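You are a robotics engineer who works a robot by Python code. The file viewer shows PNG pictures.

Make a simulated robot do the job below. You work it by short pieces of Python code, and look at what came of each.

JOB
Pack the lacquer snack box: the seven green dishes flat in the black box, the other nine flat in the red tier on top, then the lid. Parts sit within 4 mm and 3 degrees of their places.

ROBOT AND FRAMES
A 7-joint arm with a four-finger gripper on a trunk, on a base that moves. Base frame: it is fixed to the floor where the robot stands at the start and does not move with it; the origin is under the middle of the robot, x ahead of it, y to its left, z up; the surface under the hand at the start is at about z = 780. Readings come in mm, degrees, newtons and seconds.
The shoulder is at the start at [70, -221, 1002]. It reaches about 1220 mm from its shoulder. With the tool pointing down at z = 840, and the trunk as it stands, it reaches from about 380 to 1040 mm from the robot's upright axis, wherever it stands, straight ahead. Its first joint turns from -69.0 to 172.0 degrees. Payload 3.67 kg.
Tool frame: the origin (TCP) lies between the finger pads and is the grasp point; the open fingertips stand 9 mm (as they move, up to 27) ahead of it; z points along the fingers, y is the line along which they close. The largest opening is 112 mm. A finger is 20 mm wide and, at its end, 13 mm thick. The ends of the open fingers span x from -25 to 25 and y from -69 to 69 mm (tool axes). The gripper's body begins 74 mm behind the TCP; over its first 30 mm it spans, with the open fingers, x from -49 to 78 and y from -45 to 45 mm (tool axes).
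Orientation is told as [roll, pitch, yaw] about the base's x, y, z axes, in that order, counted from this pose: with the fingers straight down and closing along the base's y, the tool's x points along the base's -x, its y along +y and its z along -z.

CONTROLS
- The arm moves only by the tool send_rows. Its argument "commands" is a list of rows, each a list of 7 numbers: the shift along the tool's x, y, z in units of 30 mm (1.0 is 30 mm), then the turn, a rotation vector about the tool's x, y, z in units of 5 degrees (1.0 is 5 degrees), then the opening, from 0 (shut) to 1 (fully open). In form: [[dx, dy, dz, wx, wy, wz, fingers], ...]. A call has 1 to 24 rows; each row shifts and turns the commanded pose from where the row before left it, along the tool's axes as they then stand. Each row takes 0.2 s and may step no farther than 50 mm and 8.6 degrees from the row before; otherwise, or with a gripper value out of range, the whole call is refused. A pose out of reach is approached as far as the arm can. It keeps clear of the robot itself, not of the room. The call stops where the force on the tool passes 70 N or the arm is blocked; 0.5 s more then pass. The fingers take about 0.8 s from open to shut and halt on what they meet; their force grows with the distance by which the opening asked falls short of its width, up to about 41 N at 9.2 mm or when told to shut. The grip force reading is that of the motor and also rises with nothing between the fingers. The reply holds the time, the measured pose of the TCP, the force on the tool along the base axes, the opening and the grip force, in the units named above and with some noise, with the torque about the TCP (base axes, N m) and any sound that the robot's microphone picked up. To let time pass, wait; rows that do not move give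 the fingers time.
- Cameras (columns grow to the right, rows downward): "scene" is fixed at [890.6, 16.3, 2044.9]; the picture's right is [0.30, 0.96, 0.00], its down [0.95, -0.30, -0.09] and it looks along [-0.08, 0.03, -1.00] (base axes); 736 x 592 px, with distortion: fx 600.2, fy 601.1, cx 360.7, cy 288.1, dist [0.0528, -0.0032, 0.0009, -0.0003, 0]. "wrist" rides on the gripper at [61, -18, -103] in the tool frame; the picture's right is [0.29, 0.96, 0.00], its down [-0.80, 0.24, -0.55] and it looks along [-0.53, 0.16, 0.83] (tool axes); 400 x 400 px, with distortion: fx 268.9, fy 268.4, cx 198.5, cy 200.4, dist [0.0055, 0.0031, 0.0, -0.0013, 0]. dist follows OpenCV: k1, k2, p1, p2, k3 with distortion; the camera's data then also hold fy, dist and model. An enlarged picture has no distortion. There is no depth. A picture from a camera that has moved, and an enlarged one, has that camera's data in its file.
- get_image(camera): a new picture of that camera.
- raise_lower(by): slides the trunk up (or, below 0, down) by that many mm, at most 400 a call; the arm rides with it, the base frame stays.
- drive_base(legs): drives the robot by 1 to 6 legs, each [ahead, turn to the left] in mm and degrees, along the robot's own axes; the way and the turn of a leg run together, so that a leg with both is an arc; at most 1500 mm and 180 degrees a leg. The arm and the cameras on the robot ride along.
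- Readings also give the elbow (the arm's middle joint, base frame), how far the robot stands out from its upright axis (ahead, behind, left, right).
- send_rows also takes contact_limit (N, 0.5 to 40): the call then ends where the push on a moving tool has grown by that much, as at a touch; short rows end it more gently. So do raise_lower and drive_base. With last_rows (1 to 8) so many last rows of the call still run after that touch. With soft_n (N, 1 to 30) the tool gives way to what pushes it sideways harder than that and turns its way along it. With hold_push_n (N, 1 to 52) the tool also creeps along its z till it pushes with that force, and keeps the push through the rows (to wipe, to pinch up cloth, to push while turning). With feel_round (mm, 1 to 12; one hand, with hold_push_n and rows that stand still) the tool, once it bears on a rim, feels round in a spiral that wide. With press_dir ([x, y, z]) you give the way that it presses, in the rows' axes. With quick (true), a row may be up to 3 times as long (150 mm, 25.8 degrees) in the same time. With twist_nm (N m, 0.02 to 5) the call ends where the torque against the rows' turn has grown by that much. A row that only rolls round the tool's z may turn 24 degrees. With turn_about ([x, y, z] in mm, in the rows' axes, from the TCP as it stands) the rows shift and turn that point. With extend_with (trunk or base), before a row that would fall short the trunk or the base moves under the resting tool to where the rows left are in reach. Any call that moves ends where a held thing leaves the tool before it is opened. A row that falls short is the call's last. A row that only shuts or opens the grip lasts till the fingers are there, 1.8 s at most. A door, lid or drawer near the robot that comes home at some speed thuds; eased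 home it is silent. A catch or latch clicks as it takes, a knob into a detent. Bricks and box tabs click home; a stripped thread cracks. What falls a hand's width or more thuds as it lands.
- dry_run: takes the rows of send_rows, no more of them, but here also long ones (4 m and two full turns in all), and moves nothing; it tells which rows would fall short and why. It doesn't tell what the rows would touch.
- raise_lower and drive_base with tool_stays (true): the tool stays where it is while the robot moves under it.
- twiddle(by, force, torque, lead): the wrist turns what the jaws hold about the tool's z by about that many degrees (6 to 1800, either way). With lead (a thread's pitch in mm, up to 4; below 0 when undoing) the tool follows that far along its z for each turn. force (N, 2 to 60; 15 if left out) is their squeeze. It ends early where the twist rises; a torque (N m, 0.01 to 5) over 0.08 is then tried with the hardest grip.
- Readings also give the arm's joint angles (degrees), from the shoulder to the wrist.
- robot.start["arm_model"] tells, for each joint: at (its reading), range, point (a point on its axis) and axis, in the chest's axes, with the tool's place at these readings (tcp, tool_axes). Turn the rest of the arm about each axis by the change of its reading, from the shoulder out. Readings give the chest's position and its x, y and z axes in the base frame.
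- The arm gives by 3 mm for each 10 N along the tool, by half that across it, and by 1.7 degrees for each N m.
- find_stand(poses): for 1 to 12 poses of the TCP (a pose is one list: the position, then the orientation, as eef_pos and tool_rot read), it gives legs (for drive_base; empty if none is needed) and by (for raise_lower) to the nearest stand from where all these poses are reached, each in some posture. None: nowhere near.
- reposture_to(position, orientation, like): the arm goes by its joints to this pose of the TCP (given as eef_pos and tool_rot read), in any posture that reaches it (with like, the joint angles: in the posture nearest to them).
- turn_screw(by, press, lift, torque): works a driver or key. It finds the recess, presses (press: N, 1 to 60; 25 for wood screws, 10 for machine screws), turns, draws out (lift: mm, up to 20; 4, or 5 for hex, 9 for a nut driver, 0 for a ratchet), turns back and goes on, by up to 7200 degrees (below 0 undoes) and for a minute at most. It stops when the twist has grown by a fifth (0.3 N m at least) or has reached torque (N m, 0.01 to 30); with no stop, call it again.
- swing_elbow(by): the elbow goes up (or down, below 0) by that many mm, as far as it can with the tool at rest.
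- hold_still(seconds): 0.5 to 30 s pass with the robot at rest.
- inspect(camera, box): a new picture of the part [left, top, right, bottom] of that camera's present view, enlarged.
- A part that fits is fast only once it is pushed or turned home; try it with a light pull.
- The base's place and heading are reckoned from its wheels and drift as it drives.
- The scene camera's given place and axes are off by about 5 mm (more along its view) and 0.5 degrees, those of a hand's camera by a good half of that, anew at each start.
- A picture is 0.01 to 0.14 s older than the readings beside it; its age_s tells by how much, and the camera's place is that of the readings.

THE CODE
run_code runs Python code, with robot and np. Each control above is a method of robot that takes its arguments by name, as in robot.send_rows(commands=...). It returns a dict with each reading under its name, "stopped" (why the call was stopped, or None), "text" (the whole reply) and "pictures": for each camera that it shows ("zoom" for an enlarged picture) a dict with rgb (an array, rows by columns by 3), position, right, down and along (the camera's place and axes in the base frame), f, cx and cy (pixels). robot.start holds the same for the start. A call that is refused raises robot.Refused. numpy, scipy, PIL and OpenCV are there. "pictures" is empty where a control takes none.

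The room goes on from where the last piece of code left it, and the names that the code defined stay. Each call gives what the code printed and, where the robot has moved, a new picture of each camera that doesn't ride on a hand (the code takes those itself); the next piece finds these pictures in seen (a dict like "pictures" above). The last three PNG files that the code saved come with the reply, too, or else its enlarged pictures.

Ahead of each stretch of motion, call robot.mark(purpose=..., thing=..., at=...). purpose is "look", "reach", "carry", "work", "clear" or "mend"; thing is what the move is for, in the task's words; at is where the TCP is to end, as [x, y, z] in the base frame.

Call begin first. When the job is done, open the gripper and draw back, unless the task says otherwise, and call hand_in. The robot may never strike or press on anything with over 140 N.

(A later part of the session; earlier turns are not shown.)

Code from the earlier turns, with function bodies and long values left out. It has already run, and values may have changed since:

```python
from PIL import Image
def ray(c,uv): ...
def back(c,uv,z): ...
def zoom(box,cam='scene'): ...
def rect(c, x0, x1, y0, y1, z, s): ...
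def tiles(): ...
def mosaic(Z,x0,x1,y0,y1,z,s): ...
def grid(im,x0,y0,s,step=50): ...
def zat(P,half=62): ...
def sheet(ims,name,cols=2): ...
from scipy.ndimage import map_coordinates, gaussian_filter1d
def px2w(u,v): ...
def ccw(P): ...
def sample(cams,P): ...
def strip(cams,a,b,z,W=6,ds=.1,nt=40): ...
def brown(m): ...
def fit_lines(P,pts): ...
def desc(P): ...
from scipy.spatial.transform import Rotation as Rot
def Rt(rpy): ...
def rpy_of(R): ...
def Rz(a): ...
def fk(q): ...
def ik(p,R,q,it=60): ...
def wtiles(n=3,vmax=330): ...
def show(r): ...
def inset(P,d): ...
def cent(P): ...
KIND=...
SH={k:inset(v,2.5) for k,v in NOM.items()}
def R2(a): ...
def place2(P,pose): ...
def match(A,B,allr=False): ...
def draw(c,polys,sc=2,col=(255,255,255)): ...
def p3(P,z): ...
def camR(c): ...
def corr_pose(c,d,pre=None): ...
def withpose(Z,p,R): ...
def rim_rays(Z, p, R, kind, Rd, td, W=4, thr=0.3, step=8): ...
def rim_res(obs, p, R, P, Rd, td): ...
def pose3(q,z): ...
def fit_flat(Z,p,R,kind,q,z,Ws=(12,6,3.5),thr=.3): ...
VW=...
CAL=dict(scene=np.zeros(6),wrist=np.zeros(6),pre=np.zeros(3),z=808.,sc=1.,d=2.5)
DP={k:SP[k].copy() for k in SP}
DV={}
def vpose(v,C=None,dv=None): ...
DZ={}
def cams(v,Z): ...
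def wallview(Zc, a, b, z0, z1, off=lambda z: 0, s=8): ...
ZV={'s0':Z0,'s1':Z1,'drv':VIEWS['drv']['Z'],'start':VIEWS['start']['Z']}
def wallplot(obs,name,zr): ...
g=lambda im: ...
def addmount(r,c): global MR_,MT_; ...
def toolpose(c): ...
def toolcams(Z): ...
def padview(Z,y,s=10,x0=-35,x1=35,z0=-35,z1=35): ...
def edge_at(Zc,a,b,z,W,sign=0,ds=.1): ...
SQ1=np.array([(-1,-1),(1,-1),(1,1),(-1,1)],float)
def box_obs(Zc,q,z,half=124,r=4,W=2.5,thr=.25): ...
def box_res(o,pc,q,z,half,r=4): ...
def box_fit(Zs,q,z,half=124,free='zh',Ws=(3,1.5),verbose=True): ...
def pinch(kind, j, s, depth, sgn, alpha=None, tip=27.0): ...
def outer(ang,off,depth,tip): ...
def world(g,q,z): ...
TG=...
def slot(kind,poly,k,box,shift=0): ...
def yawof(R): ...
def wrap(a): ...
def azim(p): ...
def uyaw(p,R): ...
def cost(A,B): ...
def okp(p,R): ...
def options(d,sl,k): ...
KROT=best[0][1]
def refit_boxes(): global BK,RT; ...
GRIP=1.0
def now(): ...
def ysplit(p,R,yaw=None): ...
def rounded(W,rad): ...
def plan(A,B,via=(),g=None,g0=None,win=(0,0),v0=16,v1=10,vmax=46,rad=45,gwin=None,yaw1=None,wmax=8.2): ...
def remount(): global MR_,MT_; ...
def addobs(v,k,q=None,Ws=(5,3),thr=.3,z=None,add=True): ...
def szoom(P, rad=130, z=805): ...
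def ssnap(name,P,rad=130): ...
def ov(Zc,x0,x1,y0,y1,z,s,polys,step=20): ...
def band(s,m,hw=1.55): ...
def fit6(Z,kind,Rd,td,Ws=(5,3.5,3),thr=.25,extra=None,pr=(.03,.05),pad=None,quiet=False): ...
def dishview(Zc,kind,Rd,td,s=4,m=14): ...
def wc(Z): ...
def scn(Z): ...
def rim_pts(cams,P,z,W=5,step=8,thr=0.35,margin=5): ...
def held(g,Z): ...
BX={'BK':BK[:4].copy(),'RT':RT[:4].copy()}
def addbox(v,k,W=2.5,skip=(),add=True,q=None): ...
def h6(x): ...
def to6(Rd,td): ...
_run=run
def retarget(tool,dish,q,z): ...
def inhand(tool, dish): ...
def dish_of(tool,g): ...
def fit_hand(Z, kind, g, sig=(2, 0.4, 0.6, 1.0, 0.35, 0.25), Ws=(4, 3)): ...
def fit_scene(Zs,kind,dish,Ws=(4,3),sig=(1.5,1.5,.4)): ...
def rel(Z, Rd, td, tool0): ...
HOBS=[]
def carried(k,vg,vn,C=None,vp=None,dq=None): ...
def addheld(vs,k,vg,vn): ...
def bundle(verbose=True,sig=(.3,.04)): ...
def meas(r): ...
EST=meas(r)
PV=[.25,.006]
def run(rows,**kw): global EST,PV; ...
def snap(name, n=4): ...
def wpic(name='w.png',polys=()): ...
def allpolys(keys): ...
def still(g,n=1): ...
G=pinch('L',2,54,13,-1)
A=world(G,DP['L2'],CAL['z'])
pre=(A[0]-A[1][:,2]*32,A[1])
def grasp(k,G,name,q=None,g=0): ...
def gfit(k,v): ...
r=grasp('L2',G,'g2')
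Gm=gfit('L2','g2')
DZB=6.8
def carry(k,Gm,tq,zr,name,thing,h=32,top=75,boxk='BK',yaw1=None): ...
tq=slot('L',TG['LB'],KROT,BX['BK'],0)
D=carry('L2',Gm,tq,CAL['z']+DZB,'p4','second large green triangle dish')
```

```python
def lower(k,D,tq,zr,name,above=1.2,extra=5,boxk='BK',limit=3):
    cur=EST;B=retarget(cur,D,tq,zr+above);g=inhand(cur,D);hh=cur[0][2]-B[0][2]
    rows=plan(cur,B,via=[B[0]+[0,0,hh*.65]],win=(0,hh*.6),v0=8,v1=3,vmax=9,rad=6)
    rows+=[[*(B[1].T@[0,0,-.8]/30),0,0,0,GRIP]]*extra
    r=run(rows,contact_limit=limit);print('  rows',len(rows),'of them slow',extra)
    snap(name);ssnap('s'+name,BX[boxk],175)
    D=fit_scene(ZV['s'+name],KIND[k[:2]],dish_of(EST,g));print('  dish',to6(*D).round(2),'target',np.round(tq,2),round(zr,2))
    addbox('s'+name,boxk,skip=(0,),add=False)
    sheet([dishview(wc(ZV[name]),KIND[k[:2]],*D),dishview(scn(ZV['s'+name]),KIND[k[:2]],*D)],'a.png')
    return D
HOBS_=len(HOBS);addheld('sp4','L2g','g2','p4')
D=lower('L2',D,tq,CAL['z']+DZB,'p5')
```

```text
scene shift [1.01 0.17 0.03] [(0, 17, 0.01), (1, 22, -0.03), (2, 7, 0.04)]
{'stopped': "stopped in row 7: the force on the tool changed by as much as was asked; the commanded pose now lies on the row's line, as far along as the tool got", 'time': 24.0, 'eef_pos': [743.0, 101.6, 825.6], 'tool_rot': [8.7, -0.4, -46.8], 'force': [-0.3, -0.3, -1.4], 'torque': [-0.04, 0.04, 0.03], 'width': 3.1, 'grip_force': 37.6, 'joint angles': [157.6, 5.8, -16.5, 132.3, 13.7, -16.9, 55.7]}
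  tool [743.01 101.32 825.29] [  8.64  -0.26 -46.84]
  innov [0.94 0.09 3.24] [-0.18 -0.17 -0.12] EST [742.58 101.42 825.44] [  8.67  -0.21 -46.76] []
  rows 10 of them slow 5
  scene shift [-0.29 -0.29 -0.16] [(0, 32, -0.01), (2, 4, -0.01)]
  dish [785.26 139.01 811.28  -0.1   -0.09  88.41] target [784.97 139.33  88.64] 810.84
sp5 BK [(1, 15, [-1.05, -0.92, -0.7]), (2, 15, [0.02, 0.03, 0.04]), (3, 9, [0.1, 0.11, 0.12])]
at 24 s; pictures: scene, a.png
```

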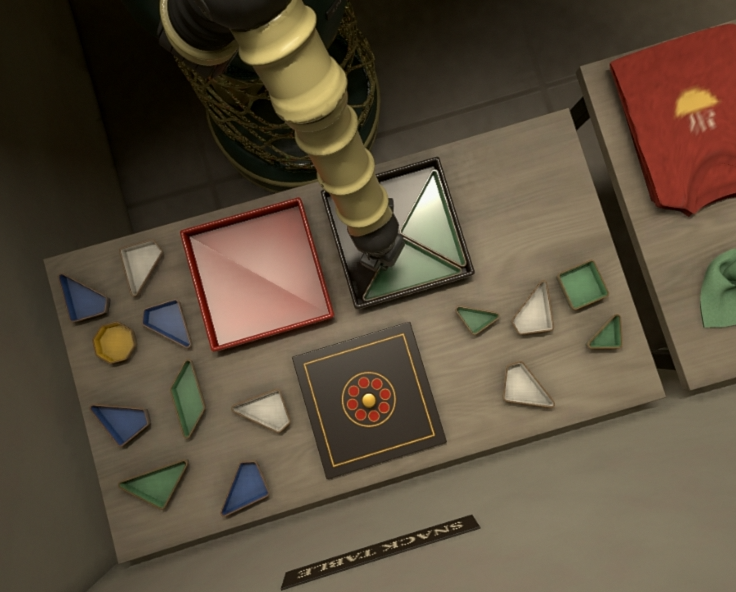

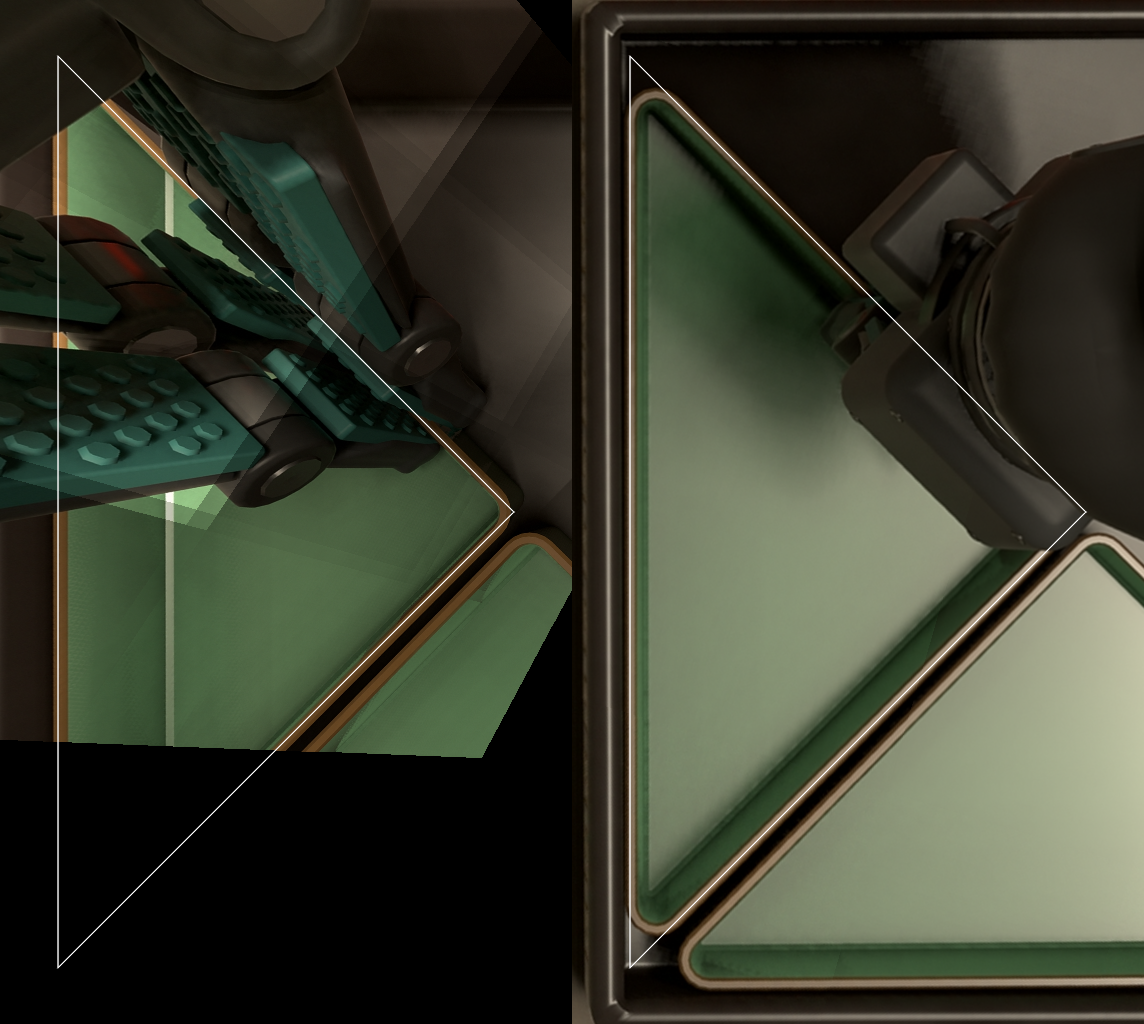

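```python
DZB=7.2
addheld('sp5','L2g','g2','p5');bundle(False)
def release_and_reach(k,G,name,thing,prev,op=14,rel=14,h=32,top=72,yaw1=None,q=None):
    A=world(G,DP[k] if q is None else q,CAL['z']);pre=(A[0]-A[1][:,2]*h,A[1]);zt=EST[0][2]+top
    up=EST[0]-EST[1][:,2]*top/abs(EST[1][2,2]);dn=A[0]-A[1][:,2]*(zt-A[0][2])/abs(A[1][2,2])
    robot.mark(purpose='clear',thing=prev,at=up.round().tolist())
    r=run(still(rel/112))
    robot.mark(purpose='reach',thing=thing,at=A[0].round().tolist())
    r=run(plan(EST,pre,via=[up,dn],g=op/112,win=(35,20),v0=12,yaw1=yaw1))
    snap(name);ssnap('s'+name,BX['BK'],175)
    q=addobs(name,k,add=False)
    wpic('w.png',allpolys([k]))
    return q
PLACED={}
def check(v,k,tq,dz):
    DZ[k+'p']=dz;q=addobs(v,k+'p',PLACED.get(k,tq),thr=.2,add=False,Ws=(3,3));PLACED[k]=q;DP[k+'p']=q;print('   ',k,'off its place by',(q-tq).round(2))
TQ={'L1':lambda:slot('L',TG['LA'],KROT,BX['BK'],0),'L2':lambda:slot('L',TG['LB'],KROT,BX['BK'],0),'MT':lambda:slot('M',TG['MT'],KROT,BX['BK'],0),
    'PA':lambda:slot('P',TG['PA'],KROT,BX['BK'],2),'S1':lambda:slot('S',TG['SI'],KROT,BX['BK'],0),'S2':lambda:slot('S',TG['SW'],KROT,BX['BK'],0),'SQ':lambda:slot('Q',TG['SQ'],KROT,BX['BK'],0)}
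G=pinch('M',0,None,13,1)
q=release_and_reach('MT',G,'a4','medium green triangle dish','second large green triangle dish')
for k in('L1','L2'):check('sa4',k,TQ[k](),DZB)
addbox('sa4','BK',skip=(0,),add=False)
```

```text
scene shift [ 0.72 -0.16 -0.11] [(0, 32, 0.0), (2, 4, 0.01)]
{'scene': [-14.96, 5.35, 3.11, -0.1, 0.1, 0.74], 'wrist': [-2.04, -1.75, -1.38, 0.23, -0.12, 0.14], 'pre': [-0.21, 3.02, -1.02], 'z': 804.15} cam in tool [  61.77  -20.89 -103.29] {'BK': [704.37, 140.84, -1.55, 819.33], 'RT': [697.32, -154.58, -1.9, 821.94]}
{'stopped': None, 'time': 24.6, 'eef_pos': [743.7, 99.8, 825.2], 'tool_rot': [8.7, -0.3, -46.8], 'force': [0.1, 0.6, -0.3], 'torque': [0.01, 0.0, -0.02], 'width': 13.7, 'grip_force': 0.0, 'joint angles': [157.5, 5.8, -16.4, 132.2, 13.8, -16.9, 55.7]}
  tool [743.97 101.15 826.35] [  8.66  -0.31 -46.86]
  innov [ 1.26 -0.94  0.33] [-0.07 -0.07 -0.07] EST [743.13 101.   825.59] [  8.68  -0.25 -46.79] []
{'stopped': None, 'time': 30.0, 'eef_pos': [996.9, -471.1, 853.2], 'tool_rot': [-8.8, 0.1, 90.4], 'force': [0.9, -0.1, 0.1], 'torque': [0.01, 0.03, 0.0], 'width': 13.7, 'grip_force': 0.0, 'joint angles': [162.4, 39.5, -60.2, 87.4, 2.6, -41.8, -120.7]}
  tool [ 997.58 -472.3   853.49] [-8.83  0.11 90.44]
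  innov [-4.6   3.    3.73] [-0.11 -0.11  0.11] EST [ 997.24 -471.7   853.34] [-8.81  0.1  90.41] []
a4 MT [1034.35 -476.81  -89.57] d [-0.23 -2.29  0.12] n [4 6 7] e 0.06
sa4 L1p [706.89 220.89 178.69] d [-0.38 -0.36 -0.24] n [12  2  5] e 0.06
    L1 off its place by [0.36 0.08 0.24]
sa4 L2p [784.94 138.59  88.27] d [0. 0. 0.] n [24  0 17] e 0.03
    L2 off its place by [ 0.59 -0.08 -0.18]
sa4 BK [(1, 15, [-0.96, -0.79, -0.72]), (2, 15, [0.04, 0.05, 0.06]), (3, 15, [0.11, 0.11, 0.12])]
at 30 s; pictures: scene, w.png
```

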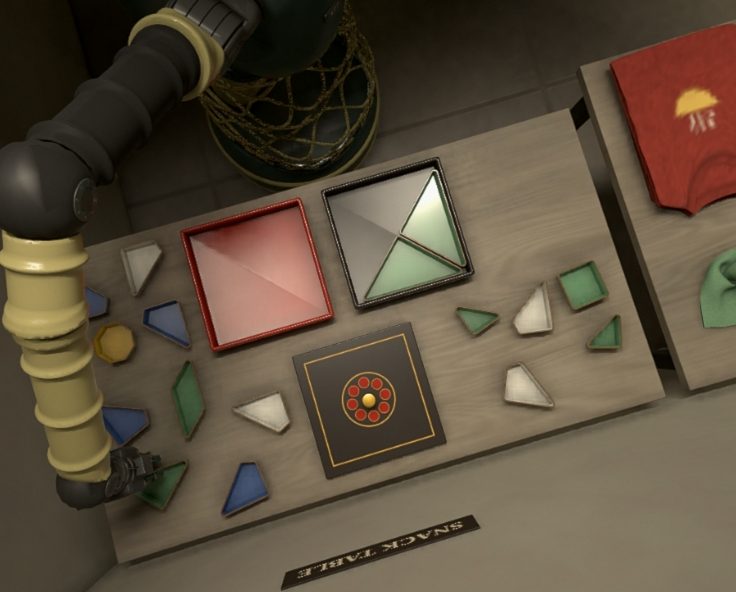

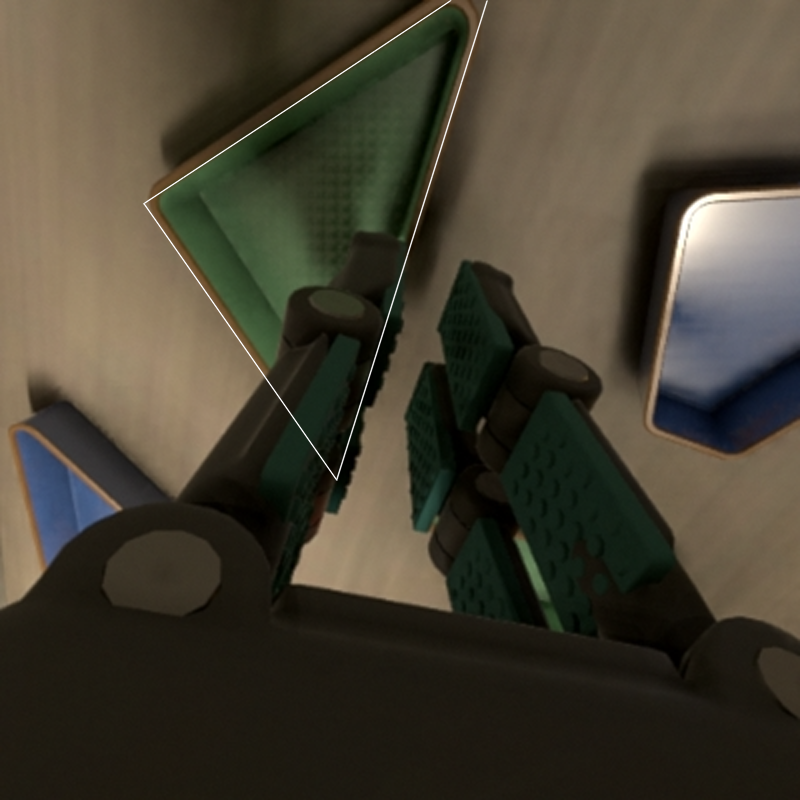

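```python
addobs('a4','MT');addobs('a4','B4');addobs('a4','B3')
bundle(False);print(DV['a4'].round(2))
q=addobs('a4','MT',add=False)
def wrist_q(v,k):
    # the dish's pose as the wrist camera sees it from the filtered tool pose
    q,o,e=fit_flat(ZV[v],*corr_pose(ZV[v][0],CAL['wrist']),KIND[k[:2]],DP[k],CAL['z'],Ws=(4,3),thr=.25)
    print('  wrist sees',k,(q-DP[k]).round(2),np.bincount(o[:,0].astype(int)),round(e,2));return q
q=wrist_q('a4','MT')
r=grasp('MT',G,'g3',q);Gm=gfit('MT','g3')
ssnap('sg3',DP['MT'],110);addobs('sg3','MTg',thr=.2)
D=dish_of(EST,Gm);sheet([dishview(wc(ZV['g3']),'M',*D),dishview(scn(ZV['sg3']),'M',*D)],'a.png')
```

```text
a4 MT [1034.35 -476.81  -89.57] d [-0.23 -2.29  0.12] n [4 6 7] e 0.06
a4 B4 [1099.76 -312.34    6.45] d [-0.04 -2.5  -0.03] n [8 0 0 4] e 0.01
a4 B3 [ 895.71 -510.75  -68.16] d [ 0.16 -2.77  0.11] n [2 2 1 1] e 0.15
{'scene': [-15.44, 4.86, 2.67, -0.13, 0.11, 0.79], 'wrist': [-2.26, -1.39, -1.33, 0.23, -0.13, 0.18], 'pre': [-0.74, 2.97, -1.03], 'z': 804.2} cam in tool [  61.39  -21.02 -103.44] {'BK': [704.52, 140.5, -1.6, 819.54], 'RT': [697.17, -155.03, -1.95, 822.08]}
[-0.27  0.9   0.1   0.01  0.03  0.01]
a4 MT [1034.18 -475.45  -89.63] d [-0.06 -0.02  0.11] n [4 6 7] e 0.04
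  wrist sees MT [ 0.25 -0.99  0.12] [4 6 7] 0.04
{'stopped': None, 'time': 32.7, 'eef_pos': [1007.7, -480.5, 814.3], 'tool_rot': [-8.8, -0.2, 90.4], 'force': [0.5, -0.5, 3.2], 'torque': [0.1, -0.02, 0.02], 'width': 3.3, 'grip_force': 37.4, 'joint angles': [158.1, 42.5, -59.3, 84.8, 6.6, -40.7, -123.9]}
  tool [1008.7  -480.42  816.08] [-8.69 -0.26 90.37]
  innov [ 1.61 -3.85 -2.85] [ 0.23 -0.04 -0.  ] EST [1008.2  -480.46  815.19] [-8.73 -0.13 90.39] []
g3 MTg [1035.83 -476.47  -89.73] d [0. 0. 0.] n [3 8 3] e 0.07
   moved by [ 1.59 -1.04  0.01]
   grip vs plan [3.86 0.19 2.85] [ 0.03 -0.15 -0.09]
sg3 MTg [1036.16 -476.1   -89.67] d [0.33 0.37 0.05] n [ 5  1 11] e 0.03
at 33 s; pictures: scene, a.png
```

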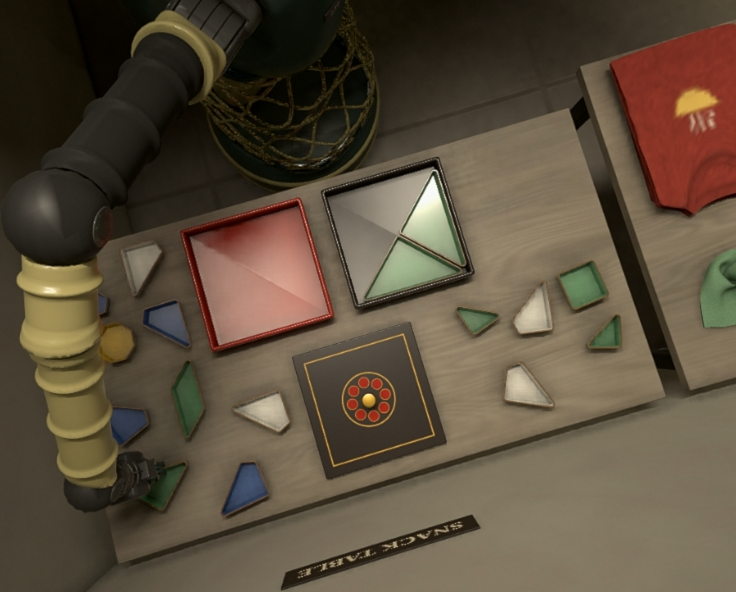

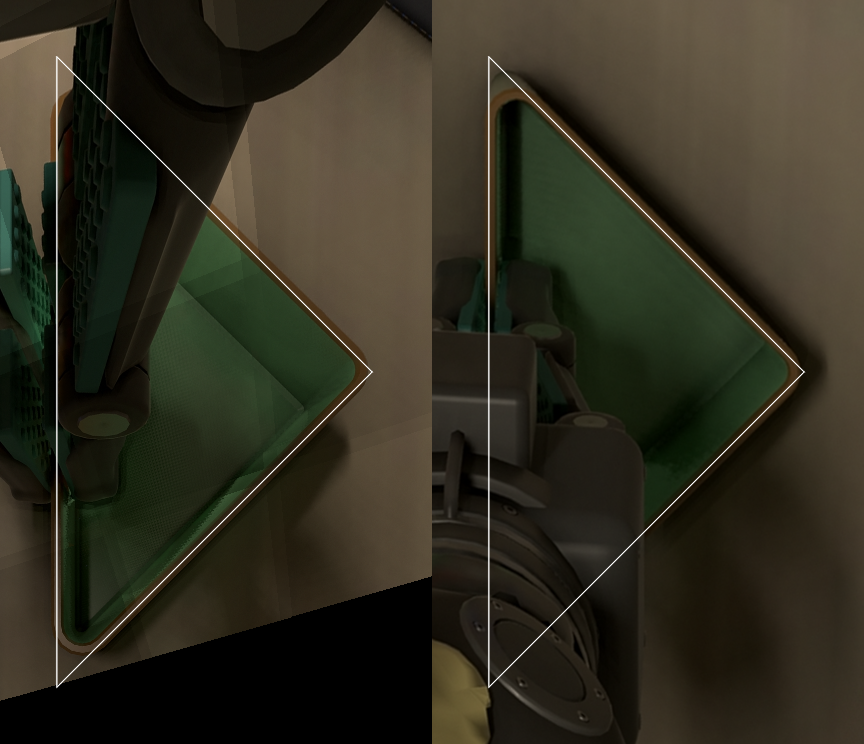

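```python
CHAIN=[];CMD=EST
_run2=run
def run(rows,**kw):
    global CMD
    p,R=CMD
    for r_ in rows:
        p=p+R@np.array(r_[:3])*30;R=R@Rot.from_rotvec(np.radians(np.array(r_[3:6])*5)).as_matrix()
    r=_run2(rows,**kw);m=meas(r)
    if r['stopped']: p=np.r_[p[:2],m[0][2]]
    CMD=(p,R);e=np.r_[m[0]-p,np.degrees(Rot.from_matrix(m[1]@R.T).as_rotvec())];CHAIN.append((CMD,m,bool(r['stopped'])));print('  meas-chain',e.round(2))
    return r
def carry(k,Gm,tq,zr,name,thing,h=32,top=75,boxk='BK',yaw1=None,ztop=None):
    B=world(Gm,tq,zr);pre=(B[0]+[0,0,h],B[1]);zt=B[0][2]+top
    robot.mark(purpose='carry',thing=thing,at=B[0].round().tolist())
    r=run(plan(EST,pre,via=[np.r_[EST[0][:2],zt],np.r_[B[0][:2],zt]],win=(40,top-h+10),v0=12,v1=7,rad=45,yaw1=yaw1)+still(GRIP,2))
    snap(name);ssnap('s'+name,BX[boxk],175)
    D0=dish_of(EST,Gm);g2=fit_hand(ZV[name],KIND[k[:2]],Gm,sig=(.5,.3,.5,.5,.3,.2),Ws=(3,))
    D=fit_scene(ZV['s'+name],KIND[k[:2]],D0);print('  dish',to6(*D).round(2),'target',np.round(tq,2),round(zr,2))
    addbox('s'+name,boxk,skip=(0,),add=False)
    sheet([dishview(wc(ZV[name]),KIND[k[:2]],*D0),dishview(scn(ZV['s'+name]),KIND[k[:2]],*D)],'a.png')
    return D
tq=TQ['MT']()
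D=carry('MT',Gm,tq,CAL['z']+DZB,'p6','medium green triangle dish',h=36,top=80)
```

```text
{'stopped': None, 'time': 41.2, 'eef_pos': [643.4, 83.7, 858.1], 'tool_rot': [-8.9, 0.0, -46.5], 'force': [-0.7, -0.8, -1.9], 'torque': [0.0, -0.02, 0.01], 'width': 3.3, 'grip_force': 37.8, 'joint angles': [158.9, -12.3, -19.4, 135.9, 24.2, -38.5, 49.3]}
  tool [644.35  84.79 856.96] [ -8.78  -0.05 -46.47]
  innov [ 4.12 -0.33 -0.86] [-0.    0.15  0.  ] EST [643.87  84.24 857.53] [ -8.83  -0.03 -46.48] []
  meas-chain [ 4.12 -0.33 -0.86 -0.    0.15  0.  ]
  in hand [ 0.04  0.05 -0.49  0.35 -0.12 -0.11] [(0, 8, -0.04), (1, 15, -0.02), (2, 6, -0.05)]
  scene: nothing seen
  dish [626.41  62.44 846.59  -0.     0.15 133.4 ] target [622.31  62.78 133.4 ] 811.4
sp6 BK [(1, 15, [-0.95, -0.78, -0.71]), (2, 15, [0.03, 0.04, 0.05]), (3, 12, [0.1, 0.11, 0.15])]
at 41 s; pictures: scene, a.png
```

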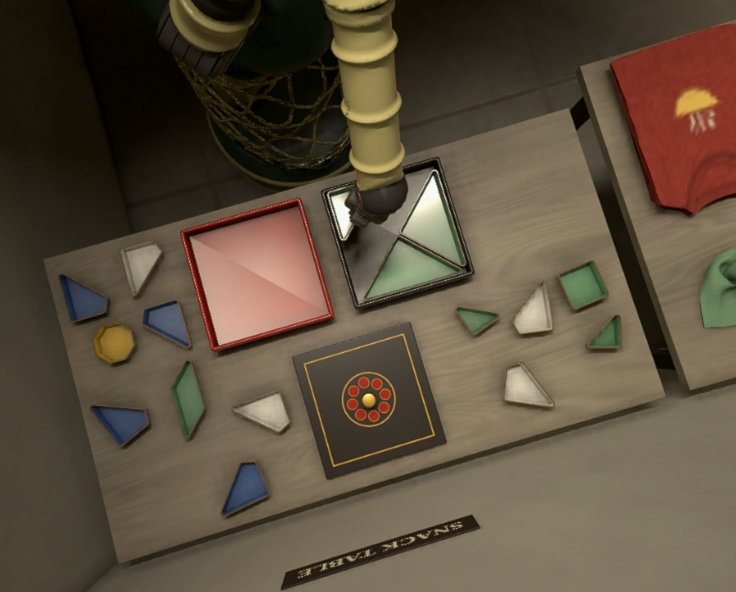

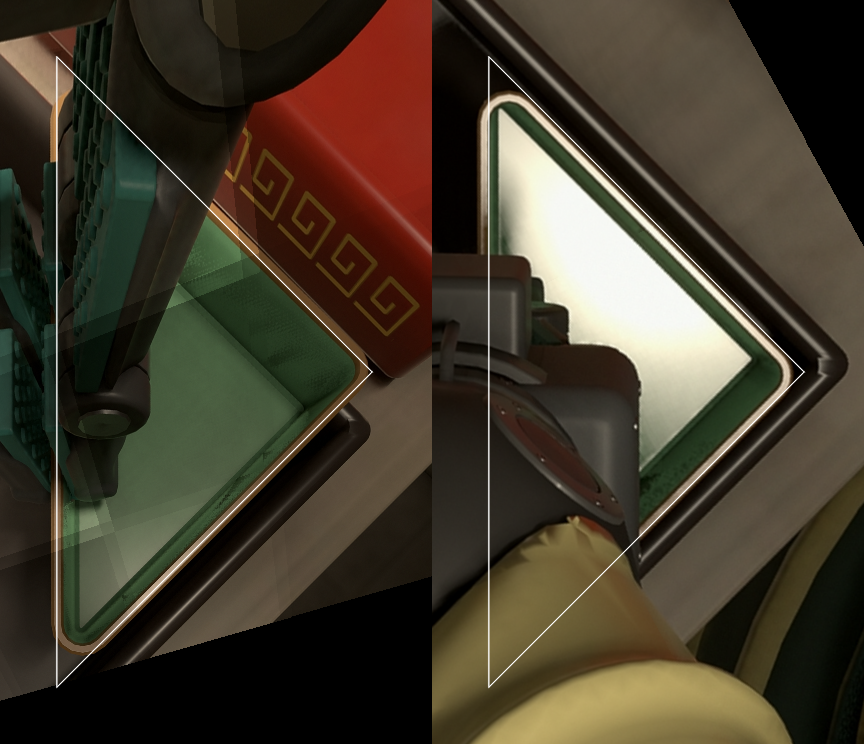

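```python
def bright(s,m,k):
    ds=s[1]-s[0];Rr=gaussian_filter1d(m[:,0],1);w=int(2.6*k/ds);c=gaussian_filter1d(Rr,.6/ds)
    sc=np.full(len(s),-1.);sc[w:-w]=c[w:-w]-np.maximum(np.minimum.reduce([Rr[:-2*w],Rr[5:-2*w+5]]),np.minimum.reduce([Rr[2*w:],Rr[2*w-5:-5]]))
    sc[m[:,0]<m[:,1]-1]=-1;i=int(np.argmax(sc))
    if sc[i]<55 or Rr[i]<135:return 0,0
    pk=Rr[i-6:i+7].max();lv=pk-.5*(pk-max(Rr[i-w:i].min(),Rr[i:i+w+1].min()));a=i;b=i
    while a>0 and Rr[a]>lv:a-=1
    while b<len(s)-1 and Rr[b]>lv:b+=1
    if not 1.1<(b-a)*ds<3.6*k:return 0,0
    return (s[a]+s[b])/2,1
def rim_pts(cams,P,z,W=5,step=8,thr=0.35,margin=5):
    out=[];n=len(P);pc=cams[0]['position'];isscene=np.linalg.norm(pc)>800
    for j in range(n):
        a,b=P[j],P[(j+1)%n];L=np.linalg.norm(b-a);t=(b-a)/L;nn=np.array([t[1],-t[0]])
        tan=(a-pc[:2])@nn/(pc[2]-z);k=np.hypot(1,tan)
        def cut(i):
            u=P[(i-1)%n]-P[i%n];v=P[(i+1)%n]-P[i%n];ang=np.arccos(u@v/np.linalg.norm(u)/np.linalg.norm(v))
            return 5.5/np.tan(ang/2)+1
        l0,l1=cut(j),L-cut(j+1);m=max(2,int((l1-l0)/step));e=np.linspace(l0,l1,m+1)
        for i in range(m):
            s,I=strip(cams,a+t*e[i],a+t*e[i+1],z,W=W+1.2,nt=14)
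            if np.isnan(I).any():continue
            mm=I.mean(0);o,sc=band(s,mm,1.55*k)
            if sc<=thr and isscene: o,sc=bright(s,mm,k)
            if sc>thr: out.append((j,*(a+t*(e[i]+e[i+1])/2+nn*o),sc))
    return np.array(out)
D=fit_scene(ZV['sp6'],'M',dish_of(EST,Gm));print(to6(*D).round(2),tq)
sheet([dishview(scn(ZV['sp6']),'M',*D,s=7)],'a.png',1)
for k in('L1','L2'):check('sa4',k,TQ[k](),DZB)
```

```text
scene shift [0.6  1.75 0.  ] [(0, 4, 0.47), (1, 9, 0.04), (2, 15, 0.03)]
[627.01  64.19 846.59  -0.     0.15 133.4 ] [622.31132769  62.77514852 133.39606779]
sa4 L1p [707.8  220.34 178.63] d [ 0.91 -0.56 -0.06] n [22 14  1] e 0.01
    L1 off its place by [ 1.05 -0.14  0.23]
sa4 L2p [785.19 138.27  88.08] d [ 0.25 -0.32 -0.19] n [ 4 17  4] e 0.13
    L2 off its place by [ 0.7  -0.   -0.31]
at 41 s; pictures: a.png
```

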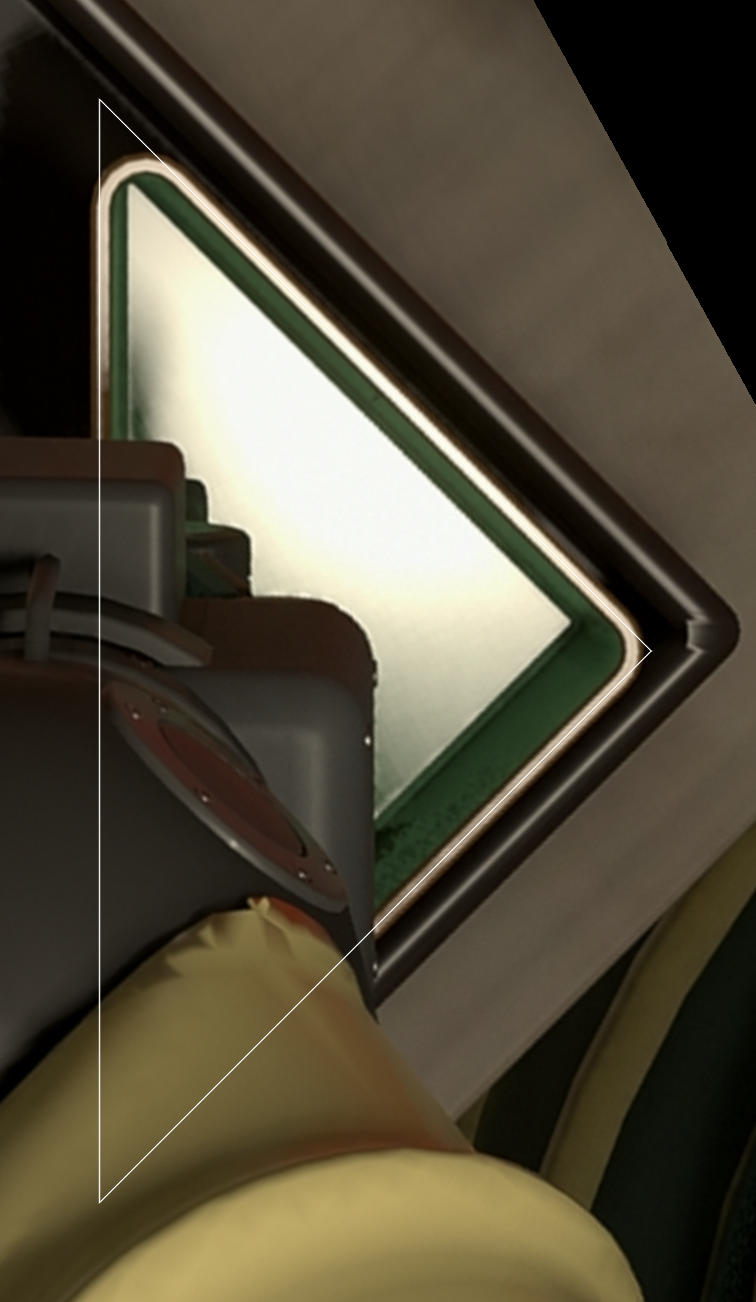

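```python
def approach(k,D,tq,zr,name,h=15,boxk='BK'):
    cur=EST;B=retarget(cur,D,tq,zr+h);g=inhand(cur,D);hh=cur[0][2]-B[0][2]
    r=run(plan(cur,B,via=[B[0]+[0,0,hh*.55]],win=(0,hh*.4),v0=8,v1=4,vmax=10,rad=6)+still(GRIP))
    snap(name);ssnap('s'+name,BX[boxk],175)
    D=fit_scene(ZV['s'+name],KIND[k[:2]],dish_of(EST,g));print('  dish',to6(*D).round(2),'target',np.round(tq,2),round(zr,2))
    sheet([dishview(wc(ZV[name]),KIND[k[:2]],*D),dishview(scn(ZV['s'+name]),KIND[k[:2]],*D)],'a.png')
    return D
addheld('sp6','MTg','g3','p6')
D=approach('MT',D,tq,CAL['z']+DZB,'p7')
```

```text
scene shift [0.6  1.75 0.  ] [(0, 4, 0.47), (1, 9, 0.04), (2, 15, 0.03)]
{'stopped': None, 'time': 42.4, 'eef_pos': [639.1, 82.2, 836.3], 'tool_rot': [-8.9, 0.0, -46.5], 'force': [-0.3, 0.6, -1.1], 'torque': [0.01, 0.02, 0.01], 'width': 3.3, 'grip_force': 37.7, 'joint angles': [157.2, -11.4, -18.5, 137.0, 25.2, -35.3, 48.9]}
  tool [639.18  84.4  838.13] [ -8.86  -0.02 -46.5 ]
  innov [-0.01  0.47 -0.18] [-0.02  0.19 -0.01] EST [639.15  82.95 837.35] [ -8.81  -0.06 -46.5 ] []
  meas-chain [ 4.06  0.14 -1.03 -0.02  0.34 -0.01]
  scene shift [-0.63  0.51  0.02] [(0, 4, 0.46), (1, 9, 0.04), (2, 15, 0.01)]
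  dish [621.66  63.4  826.39  -0.01   0.11 133.41] target [622.31  62.78 133.4 ] 811.4
at 42 s; pictures: scene, a.png
```

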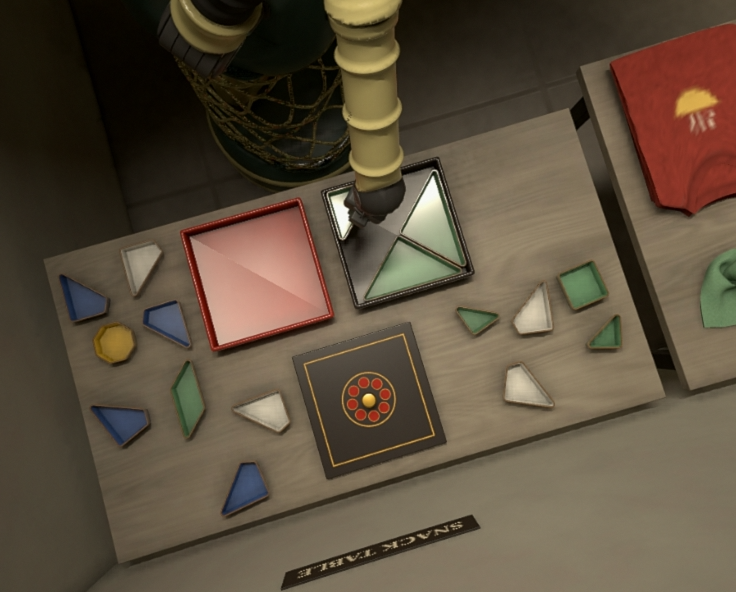

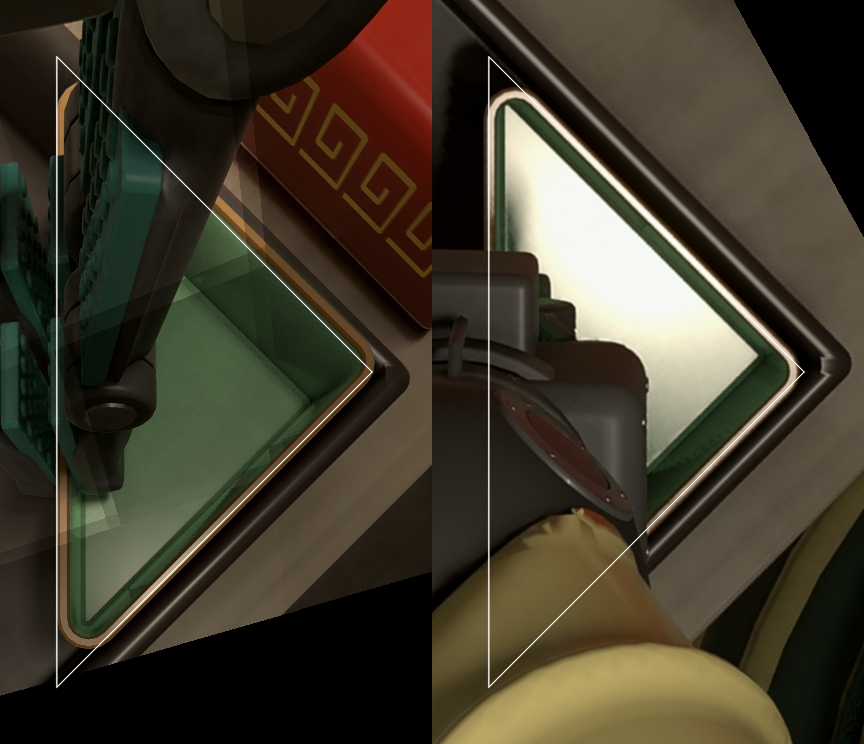

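```python
addbox('p7','BK',W=4,add=False)
Dw=dish_of(EST,Gm);print('dish by wrist',to6(*Dw).round(2))
pl=[place2(SQ1*124,BX['BK']),place2(SQ1*120,BX['BK']),place2(SQ1*128,BX['BK'])]
sheet([ov(wc(ZV['p7']),570,700,0,130,BX['BK'][3],6,pl),ov(scn(ZV['sp7']),570,700,0,130,BX['BK'][3],6,pl)],'b.png');print(wc(ZV['p7'])[0]['position'])
```

```text
p7 BK [(0, 6, [0.37, 0.41, 0.42]), (3, 4, [0.27, 0.28, 0.29])]
dish by wrist [621.68  61.15 826.39  -0.01   0.11 133.39]
[593.24115111 124.16977819 942.72125635]
at 42 s; pictures: b.png
```

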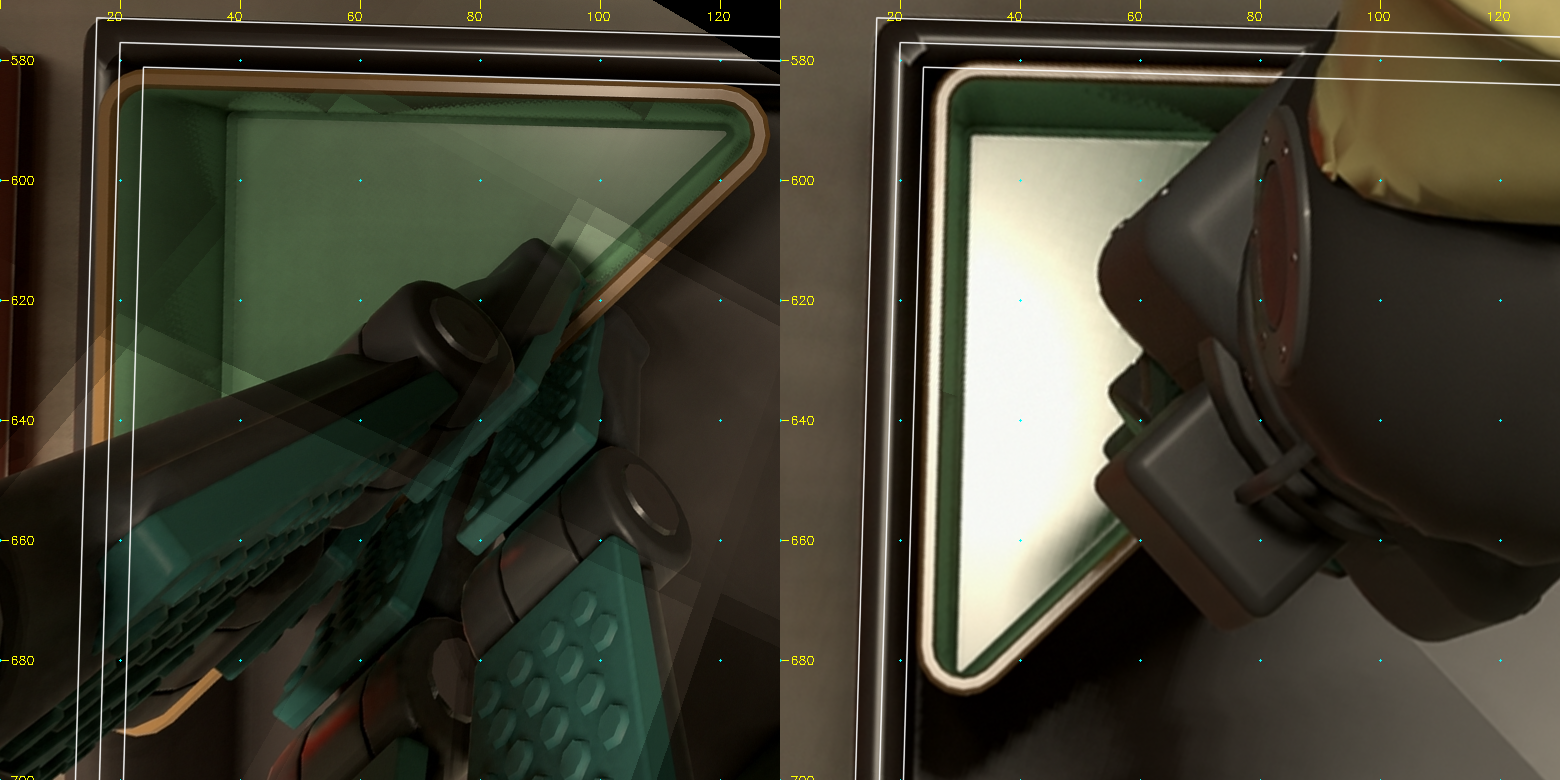

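```python
D=fit_scene(ZV['sp7'],'M',(D[0],D[1]+[0,0,1.0]))
D=lower('MT',D,tq,CAL['z']+DZB,'p8',extra=7,above=1.5)
```

```text
scene shift [ 0.25 -0.03  0.02] [(0, 4, 0.59), (1, 9, 0.03), (2, 15, 0.01)]
{'stopped': "stopped in row 5: the force on the tool changed by as much as was asked; the commanded pose now lies on the row's line, as far along as the tool got", 'time': 43.9, 'eef_pos': [639.0, 83.1, 823.8], 'tool_rot': [-8.9, 0.0, -46.5], 'force': [-0.6, -0.9, -0.8], 'torque': [0.01, -0.02, 0.0], 'width': 3.3, 'grip_force': 37.4, 'joint angles': [155.6, -10.5, -18.1, 137.1, 25.8, -33.4, 48.6]}
  tool [639.08  83.15 824.33] [ -8.88  -0.12 -46.49]
  innov [-0.5   0.79  6.77] [-0.06  0.17  0.03] EST [639.35  82.63 824.06] [ -8.8   -0.1  -46.51] []
  meas-chain [ 3.48  0.57  0.   -0.07  0.42  0.03]
  rows 10 of them slow 7
  scene shift [ 1.07  0.25 -0.02] [(0, 4, 0.61), (1, 8, 0.02), (2, 15, 0.0)]
  dish [623.18  63.31 814.11  -0.03   0.08 133.39] target [622.31  62.78 133.4 ] 811.4
sp8 BK [(1, 15, [-0.95, -0.78, -0.71]), (2, 15, [0.03, 0.04, 0.05]), (3, 8, [0.1, 0.11, 0.12])]
at 44 s; pictures: scene, a.png
```

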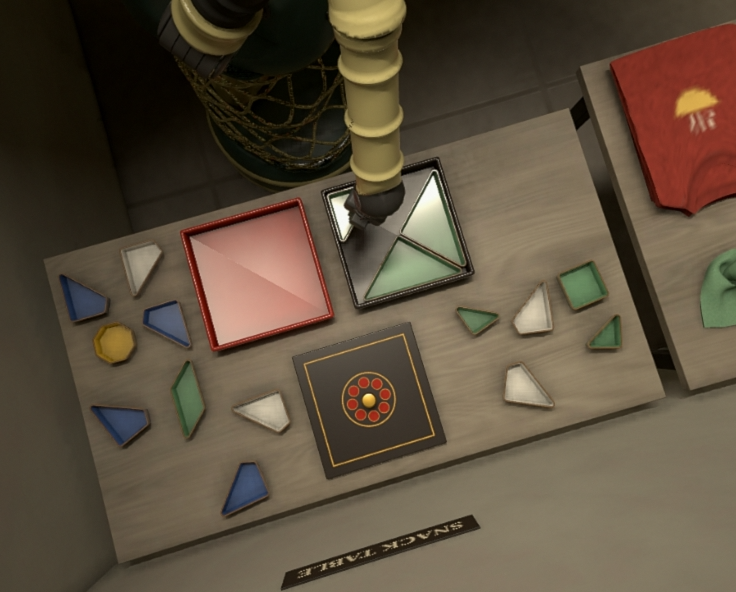

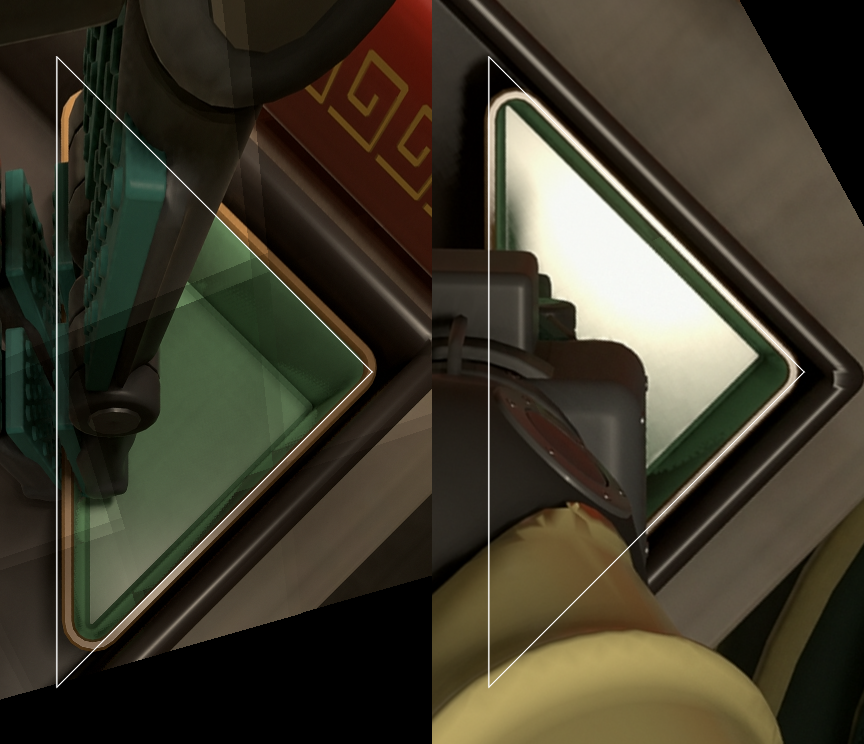

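```python
def epred(p):
    P=np.array([c[0][0] for c in CHAIN]+[[1008,-480,815]]);E=np.array([np.r_[c[1][0]-c[0][0],Rot.from_matrix(c[1][1]@c[0][1].T).as_rotvec()] for c in CHAIN]+[np.zeros(6)])
    w=1/(np.linalg.norm(P-p,axis=1)**2+60**2)**2;w*=np.linspace(.3,1,len(w))**2;w[-1]*=.2
    return (E*w[:,None]).sum(0)/w.sum()
def longplan(B,via,**kw):
    # plan in the commanded frame, with the tracking offset that was seen near the goal
    e=epred(B[0]);e0=EST[0]-CMD[0]
    return plan(CMD,(B[0]-e[:3],Rot.from_rotvec(-e[3:]).as_matrix()@B[1]),via=[via[0]-e0]+[v-e[:3] for v in via[1:]],**kw)
def release_and_reach(k,G,name,thing,prev,op=14,rel=14,h=32,top=72,yaw1=None,q=None,boxk='BK',zt=None):
    A=world(G,DP[k] if q is None else q,CAL['z']);pre=(A[0]-A[1][:,2]*h,A[1])
    zt=EST[0][2]+top if zt is None else zt
    up=EST[0]-EST[1][:,2]*(zt-EST[0][2])/abs(EST[1][2,2]);dn=A[0]-A[1][:,2]*(zt-A[0][2])/abs(A[1][2,2])
    robot.mark(purpose='clear',thing=prev,at=up.round().tolist())
    r=run(still(rel/112))
    robot.mark(purpose='reach',thing=thing,at=A[0].round().tolist())
    r=run(longplan(pre,[up,dn],g=op/112,win=(35,40),v0=12,v1=8,yaw1=yaw1)+still(op/112,2))
    print('  short of aim',(EST[0]-pre[0]).round(1))
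    snap(name);ssnap('s'+name,BX[boxk],175)
    q=wrist_q(name,k)
    wpic('w.png',allpolys([k]))
    return q
def carry(k,Gm,tq,zr,name,thing,h=34,top=78,boxk='BK',yaw1=None,lift=40):
    B=world(Gm,tq,zr);pre=(B[0]+[0,0,h],B[1]);zt=B[0][2]+top
    robot.mark(purpose='carry',thing=thing,at=B[0].round().tolist())
    r=run(longplan(pre,[np.r_[EST[0][:2],zt],np.r_[B[0][:2],zt]],win=(lift,top-h+10),v0=12,v1=7,rad=45,yaw1=yaw1)+still(GRIP,2))
    snap(name);ssnap('s'+name,BX[boxk],175)
    D0=dish_of(EST,Gm);g2=fit_hand(ZV[name],KIND[k[:2]],Gm,sig=(.5,.3,.5,.5,.3,.2),Ws=(3,))
    D=fit_scene(ZV['s'+name],KIND[k[:2]],D0);print('  dish',to6(*D).round(2),'target',np.round(tq,2),round(zr,2))
    addbox('s'+name,boxk,skip=(0,),add=False)
    sheet([dishview(wc(ZV[name]),KIND[k[:2]],*D0),dishview(scn(ZV['s'+name]),KIND[k[:2]],*D)],'a.png')
    return D
G=pinch('P',2,58,12,1)
q=release_and_reach('PA',G,'a5','green parallelogram dish','medium green triangle dish')
for k in('L1','L2','MT'):check('sa5',k,TQ[k](),DZB)
def boxview(v,boxk,keys,z,name='b.png'):
    c=BX[boxk];Image.fromarray(ov(cams(v,ZV[v]),round(c[0])-140,round(c[0])+140,round(c[1])-140,round(c[1])+140,z,4,[place2(SH[KIND[k]],TQ[k]()) for k in keys],step=50)).save(name)
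boxview('sa5','BK',['L1','L2','MT','PA','S1','S2','SQ'],CAL['z']+DZB)
```

```text
{'stopped': None, 'time': 44.4, 'eef_pos': [639.9, 83.8, 822.5], 'tool_rot': [-8.9, 0.0, -46.5], 'force': [0.8, -0.3, -0.4], 'torque': [0.04, 0.03, 0.02], 'width': 14.0, 'grip_force': 0.0, 'joint angles': [155.6, -10.5, -18.1, 137.1, 25.8, -33.3, 48.7]}
  tool [639.55  83.5  823.14] [ -8.82  -0.12 -46.52]
  innov [ 0.37  1.02 -1.25] [-0.01  0.07  0.  ] EST [639.5   83.02 823.59] [ -8.83  -0.08 -46.51] []
  meas-chain [ 4.16  1.1  -1.25 -0.05  0.4   0.02]
{'stopped': None, 'time': 48.0, 'eef_pos': [866.6, -337.1, 850.4], 'tool_rot': [-8.8, 0.1, -0.4], 'force': [-0.6, -0.3, -0.6], 'torque': [0.02, -0.01, 0.0], 'width': 14.0, 'grip_force': 0.1, 'joint angles': [159.5, 24.2, -55.7, 111.5, -7.2, -34.7, -13.5]}
  tool [ 866.71 -336.22  850.39] [-8.75  0.02 -0.4 ]
  innov [-2.   -2.02  1.13] [-0.04 -0.22 -0.32] EST [ 866.88 -336.44  850.27] [-8.77  0.09 -0.35] []
  meas-chain [ 2.2  -1.47 -0.44 -0.09  0.14 -0.31]
  short of aim [ 1.6 -1.4 -0.4]
  wrist sees PA [ 0.99 -0.89  0.13] [9 1 5 7] 0.04
sa5 L1p [707.8  220.33 178.62] d [-0. -0. -0.] n [22 13  1] e 0.01
    L1 off its place by [ 1.04 -0.14  0.23]
sa5 L2p [785.19 138.27  88.1 ] d [-0.    0.01  0.02] n [ 3 17  4] e 0.13
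    L2 off its place by [ 0.7   0.01 -0.29]
sa5 MTp [622.12  63.02 133.4 ] d [0. 0. 0.] n [16 11 11] e 0.29
    MT off its place by [-0.19  0.25  0.  ]
at 48 s; pictures: scene, w.png, b.png
```

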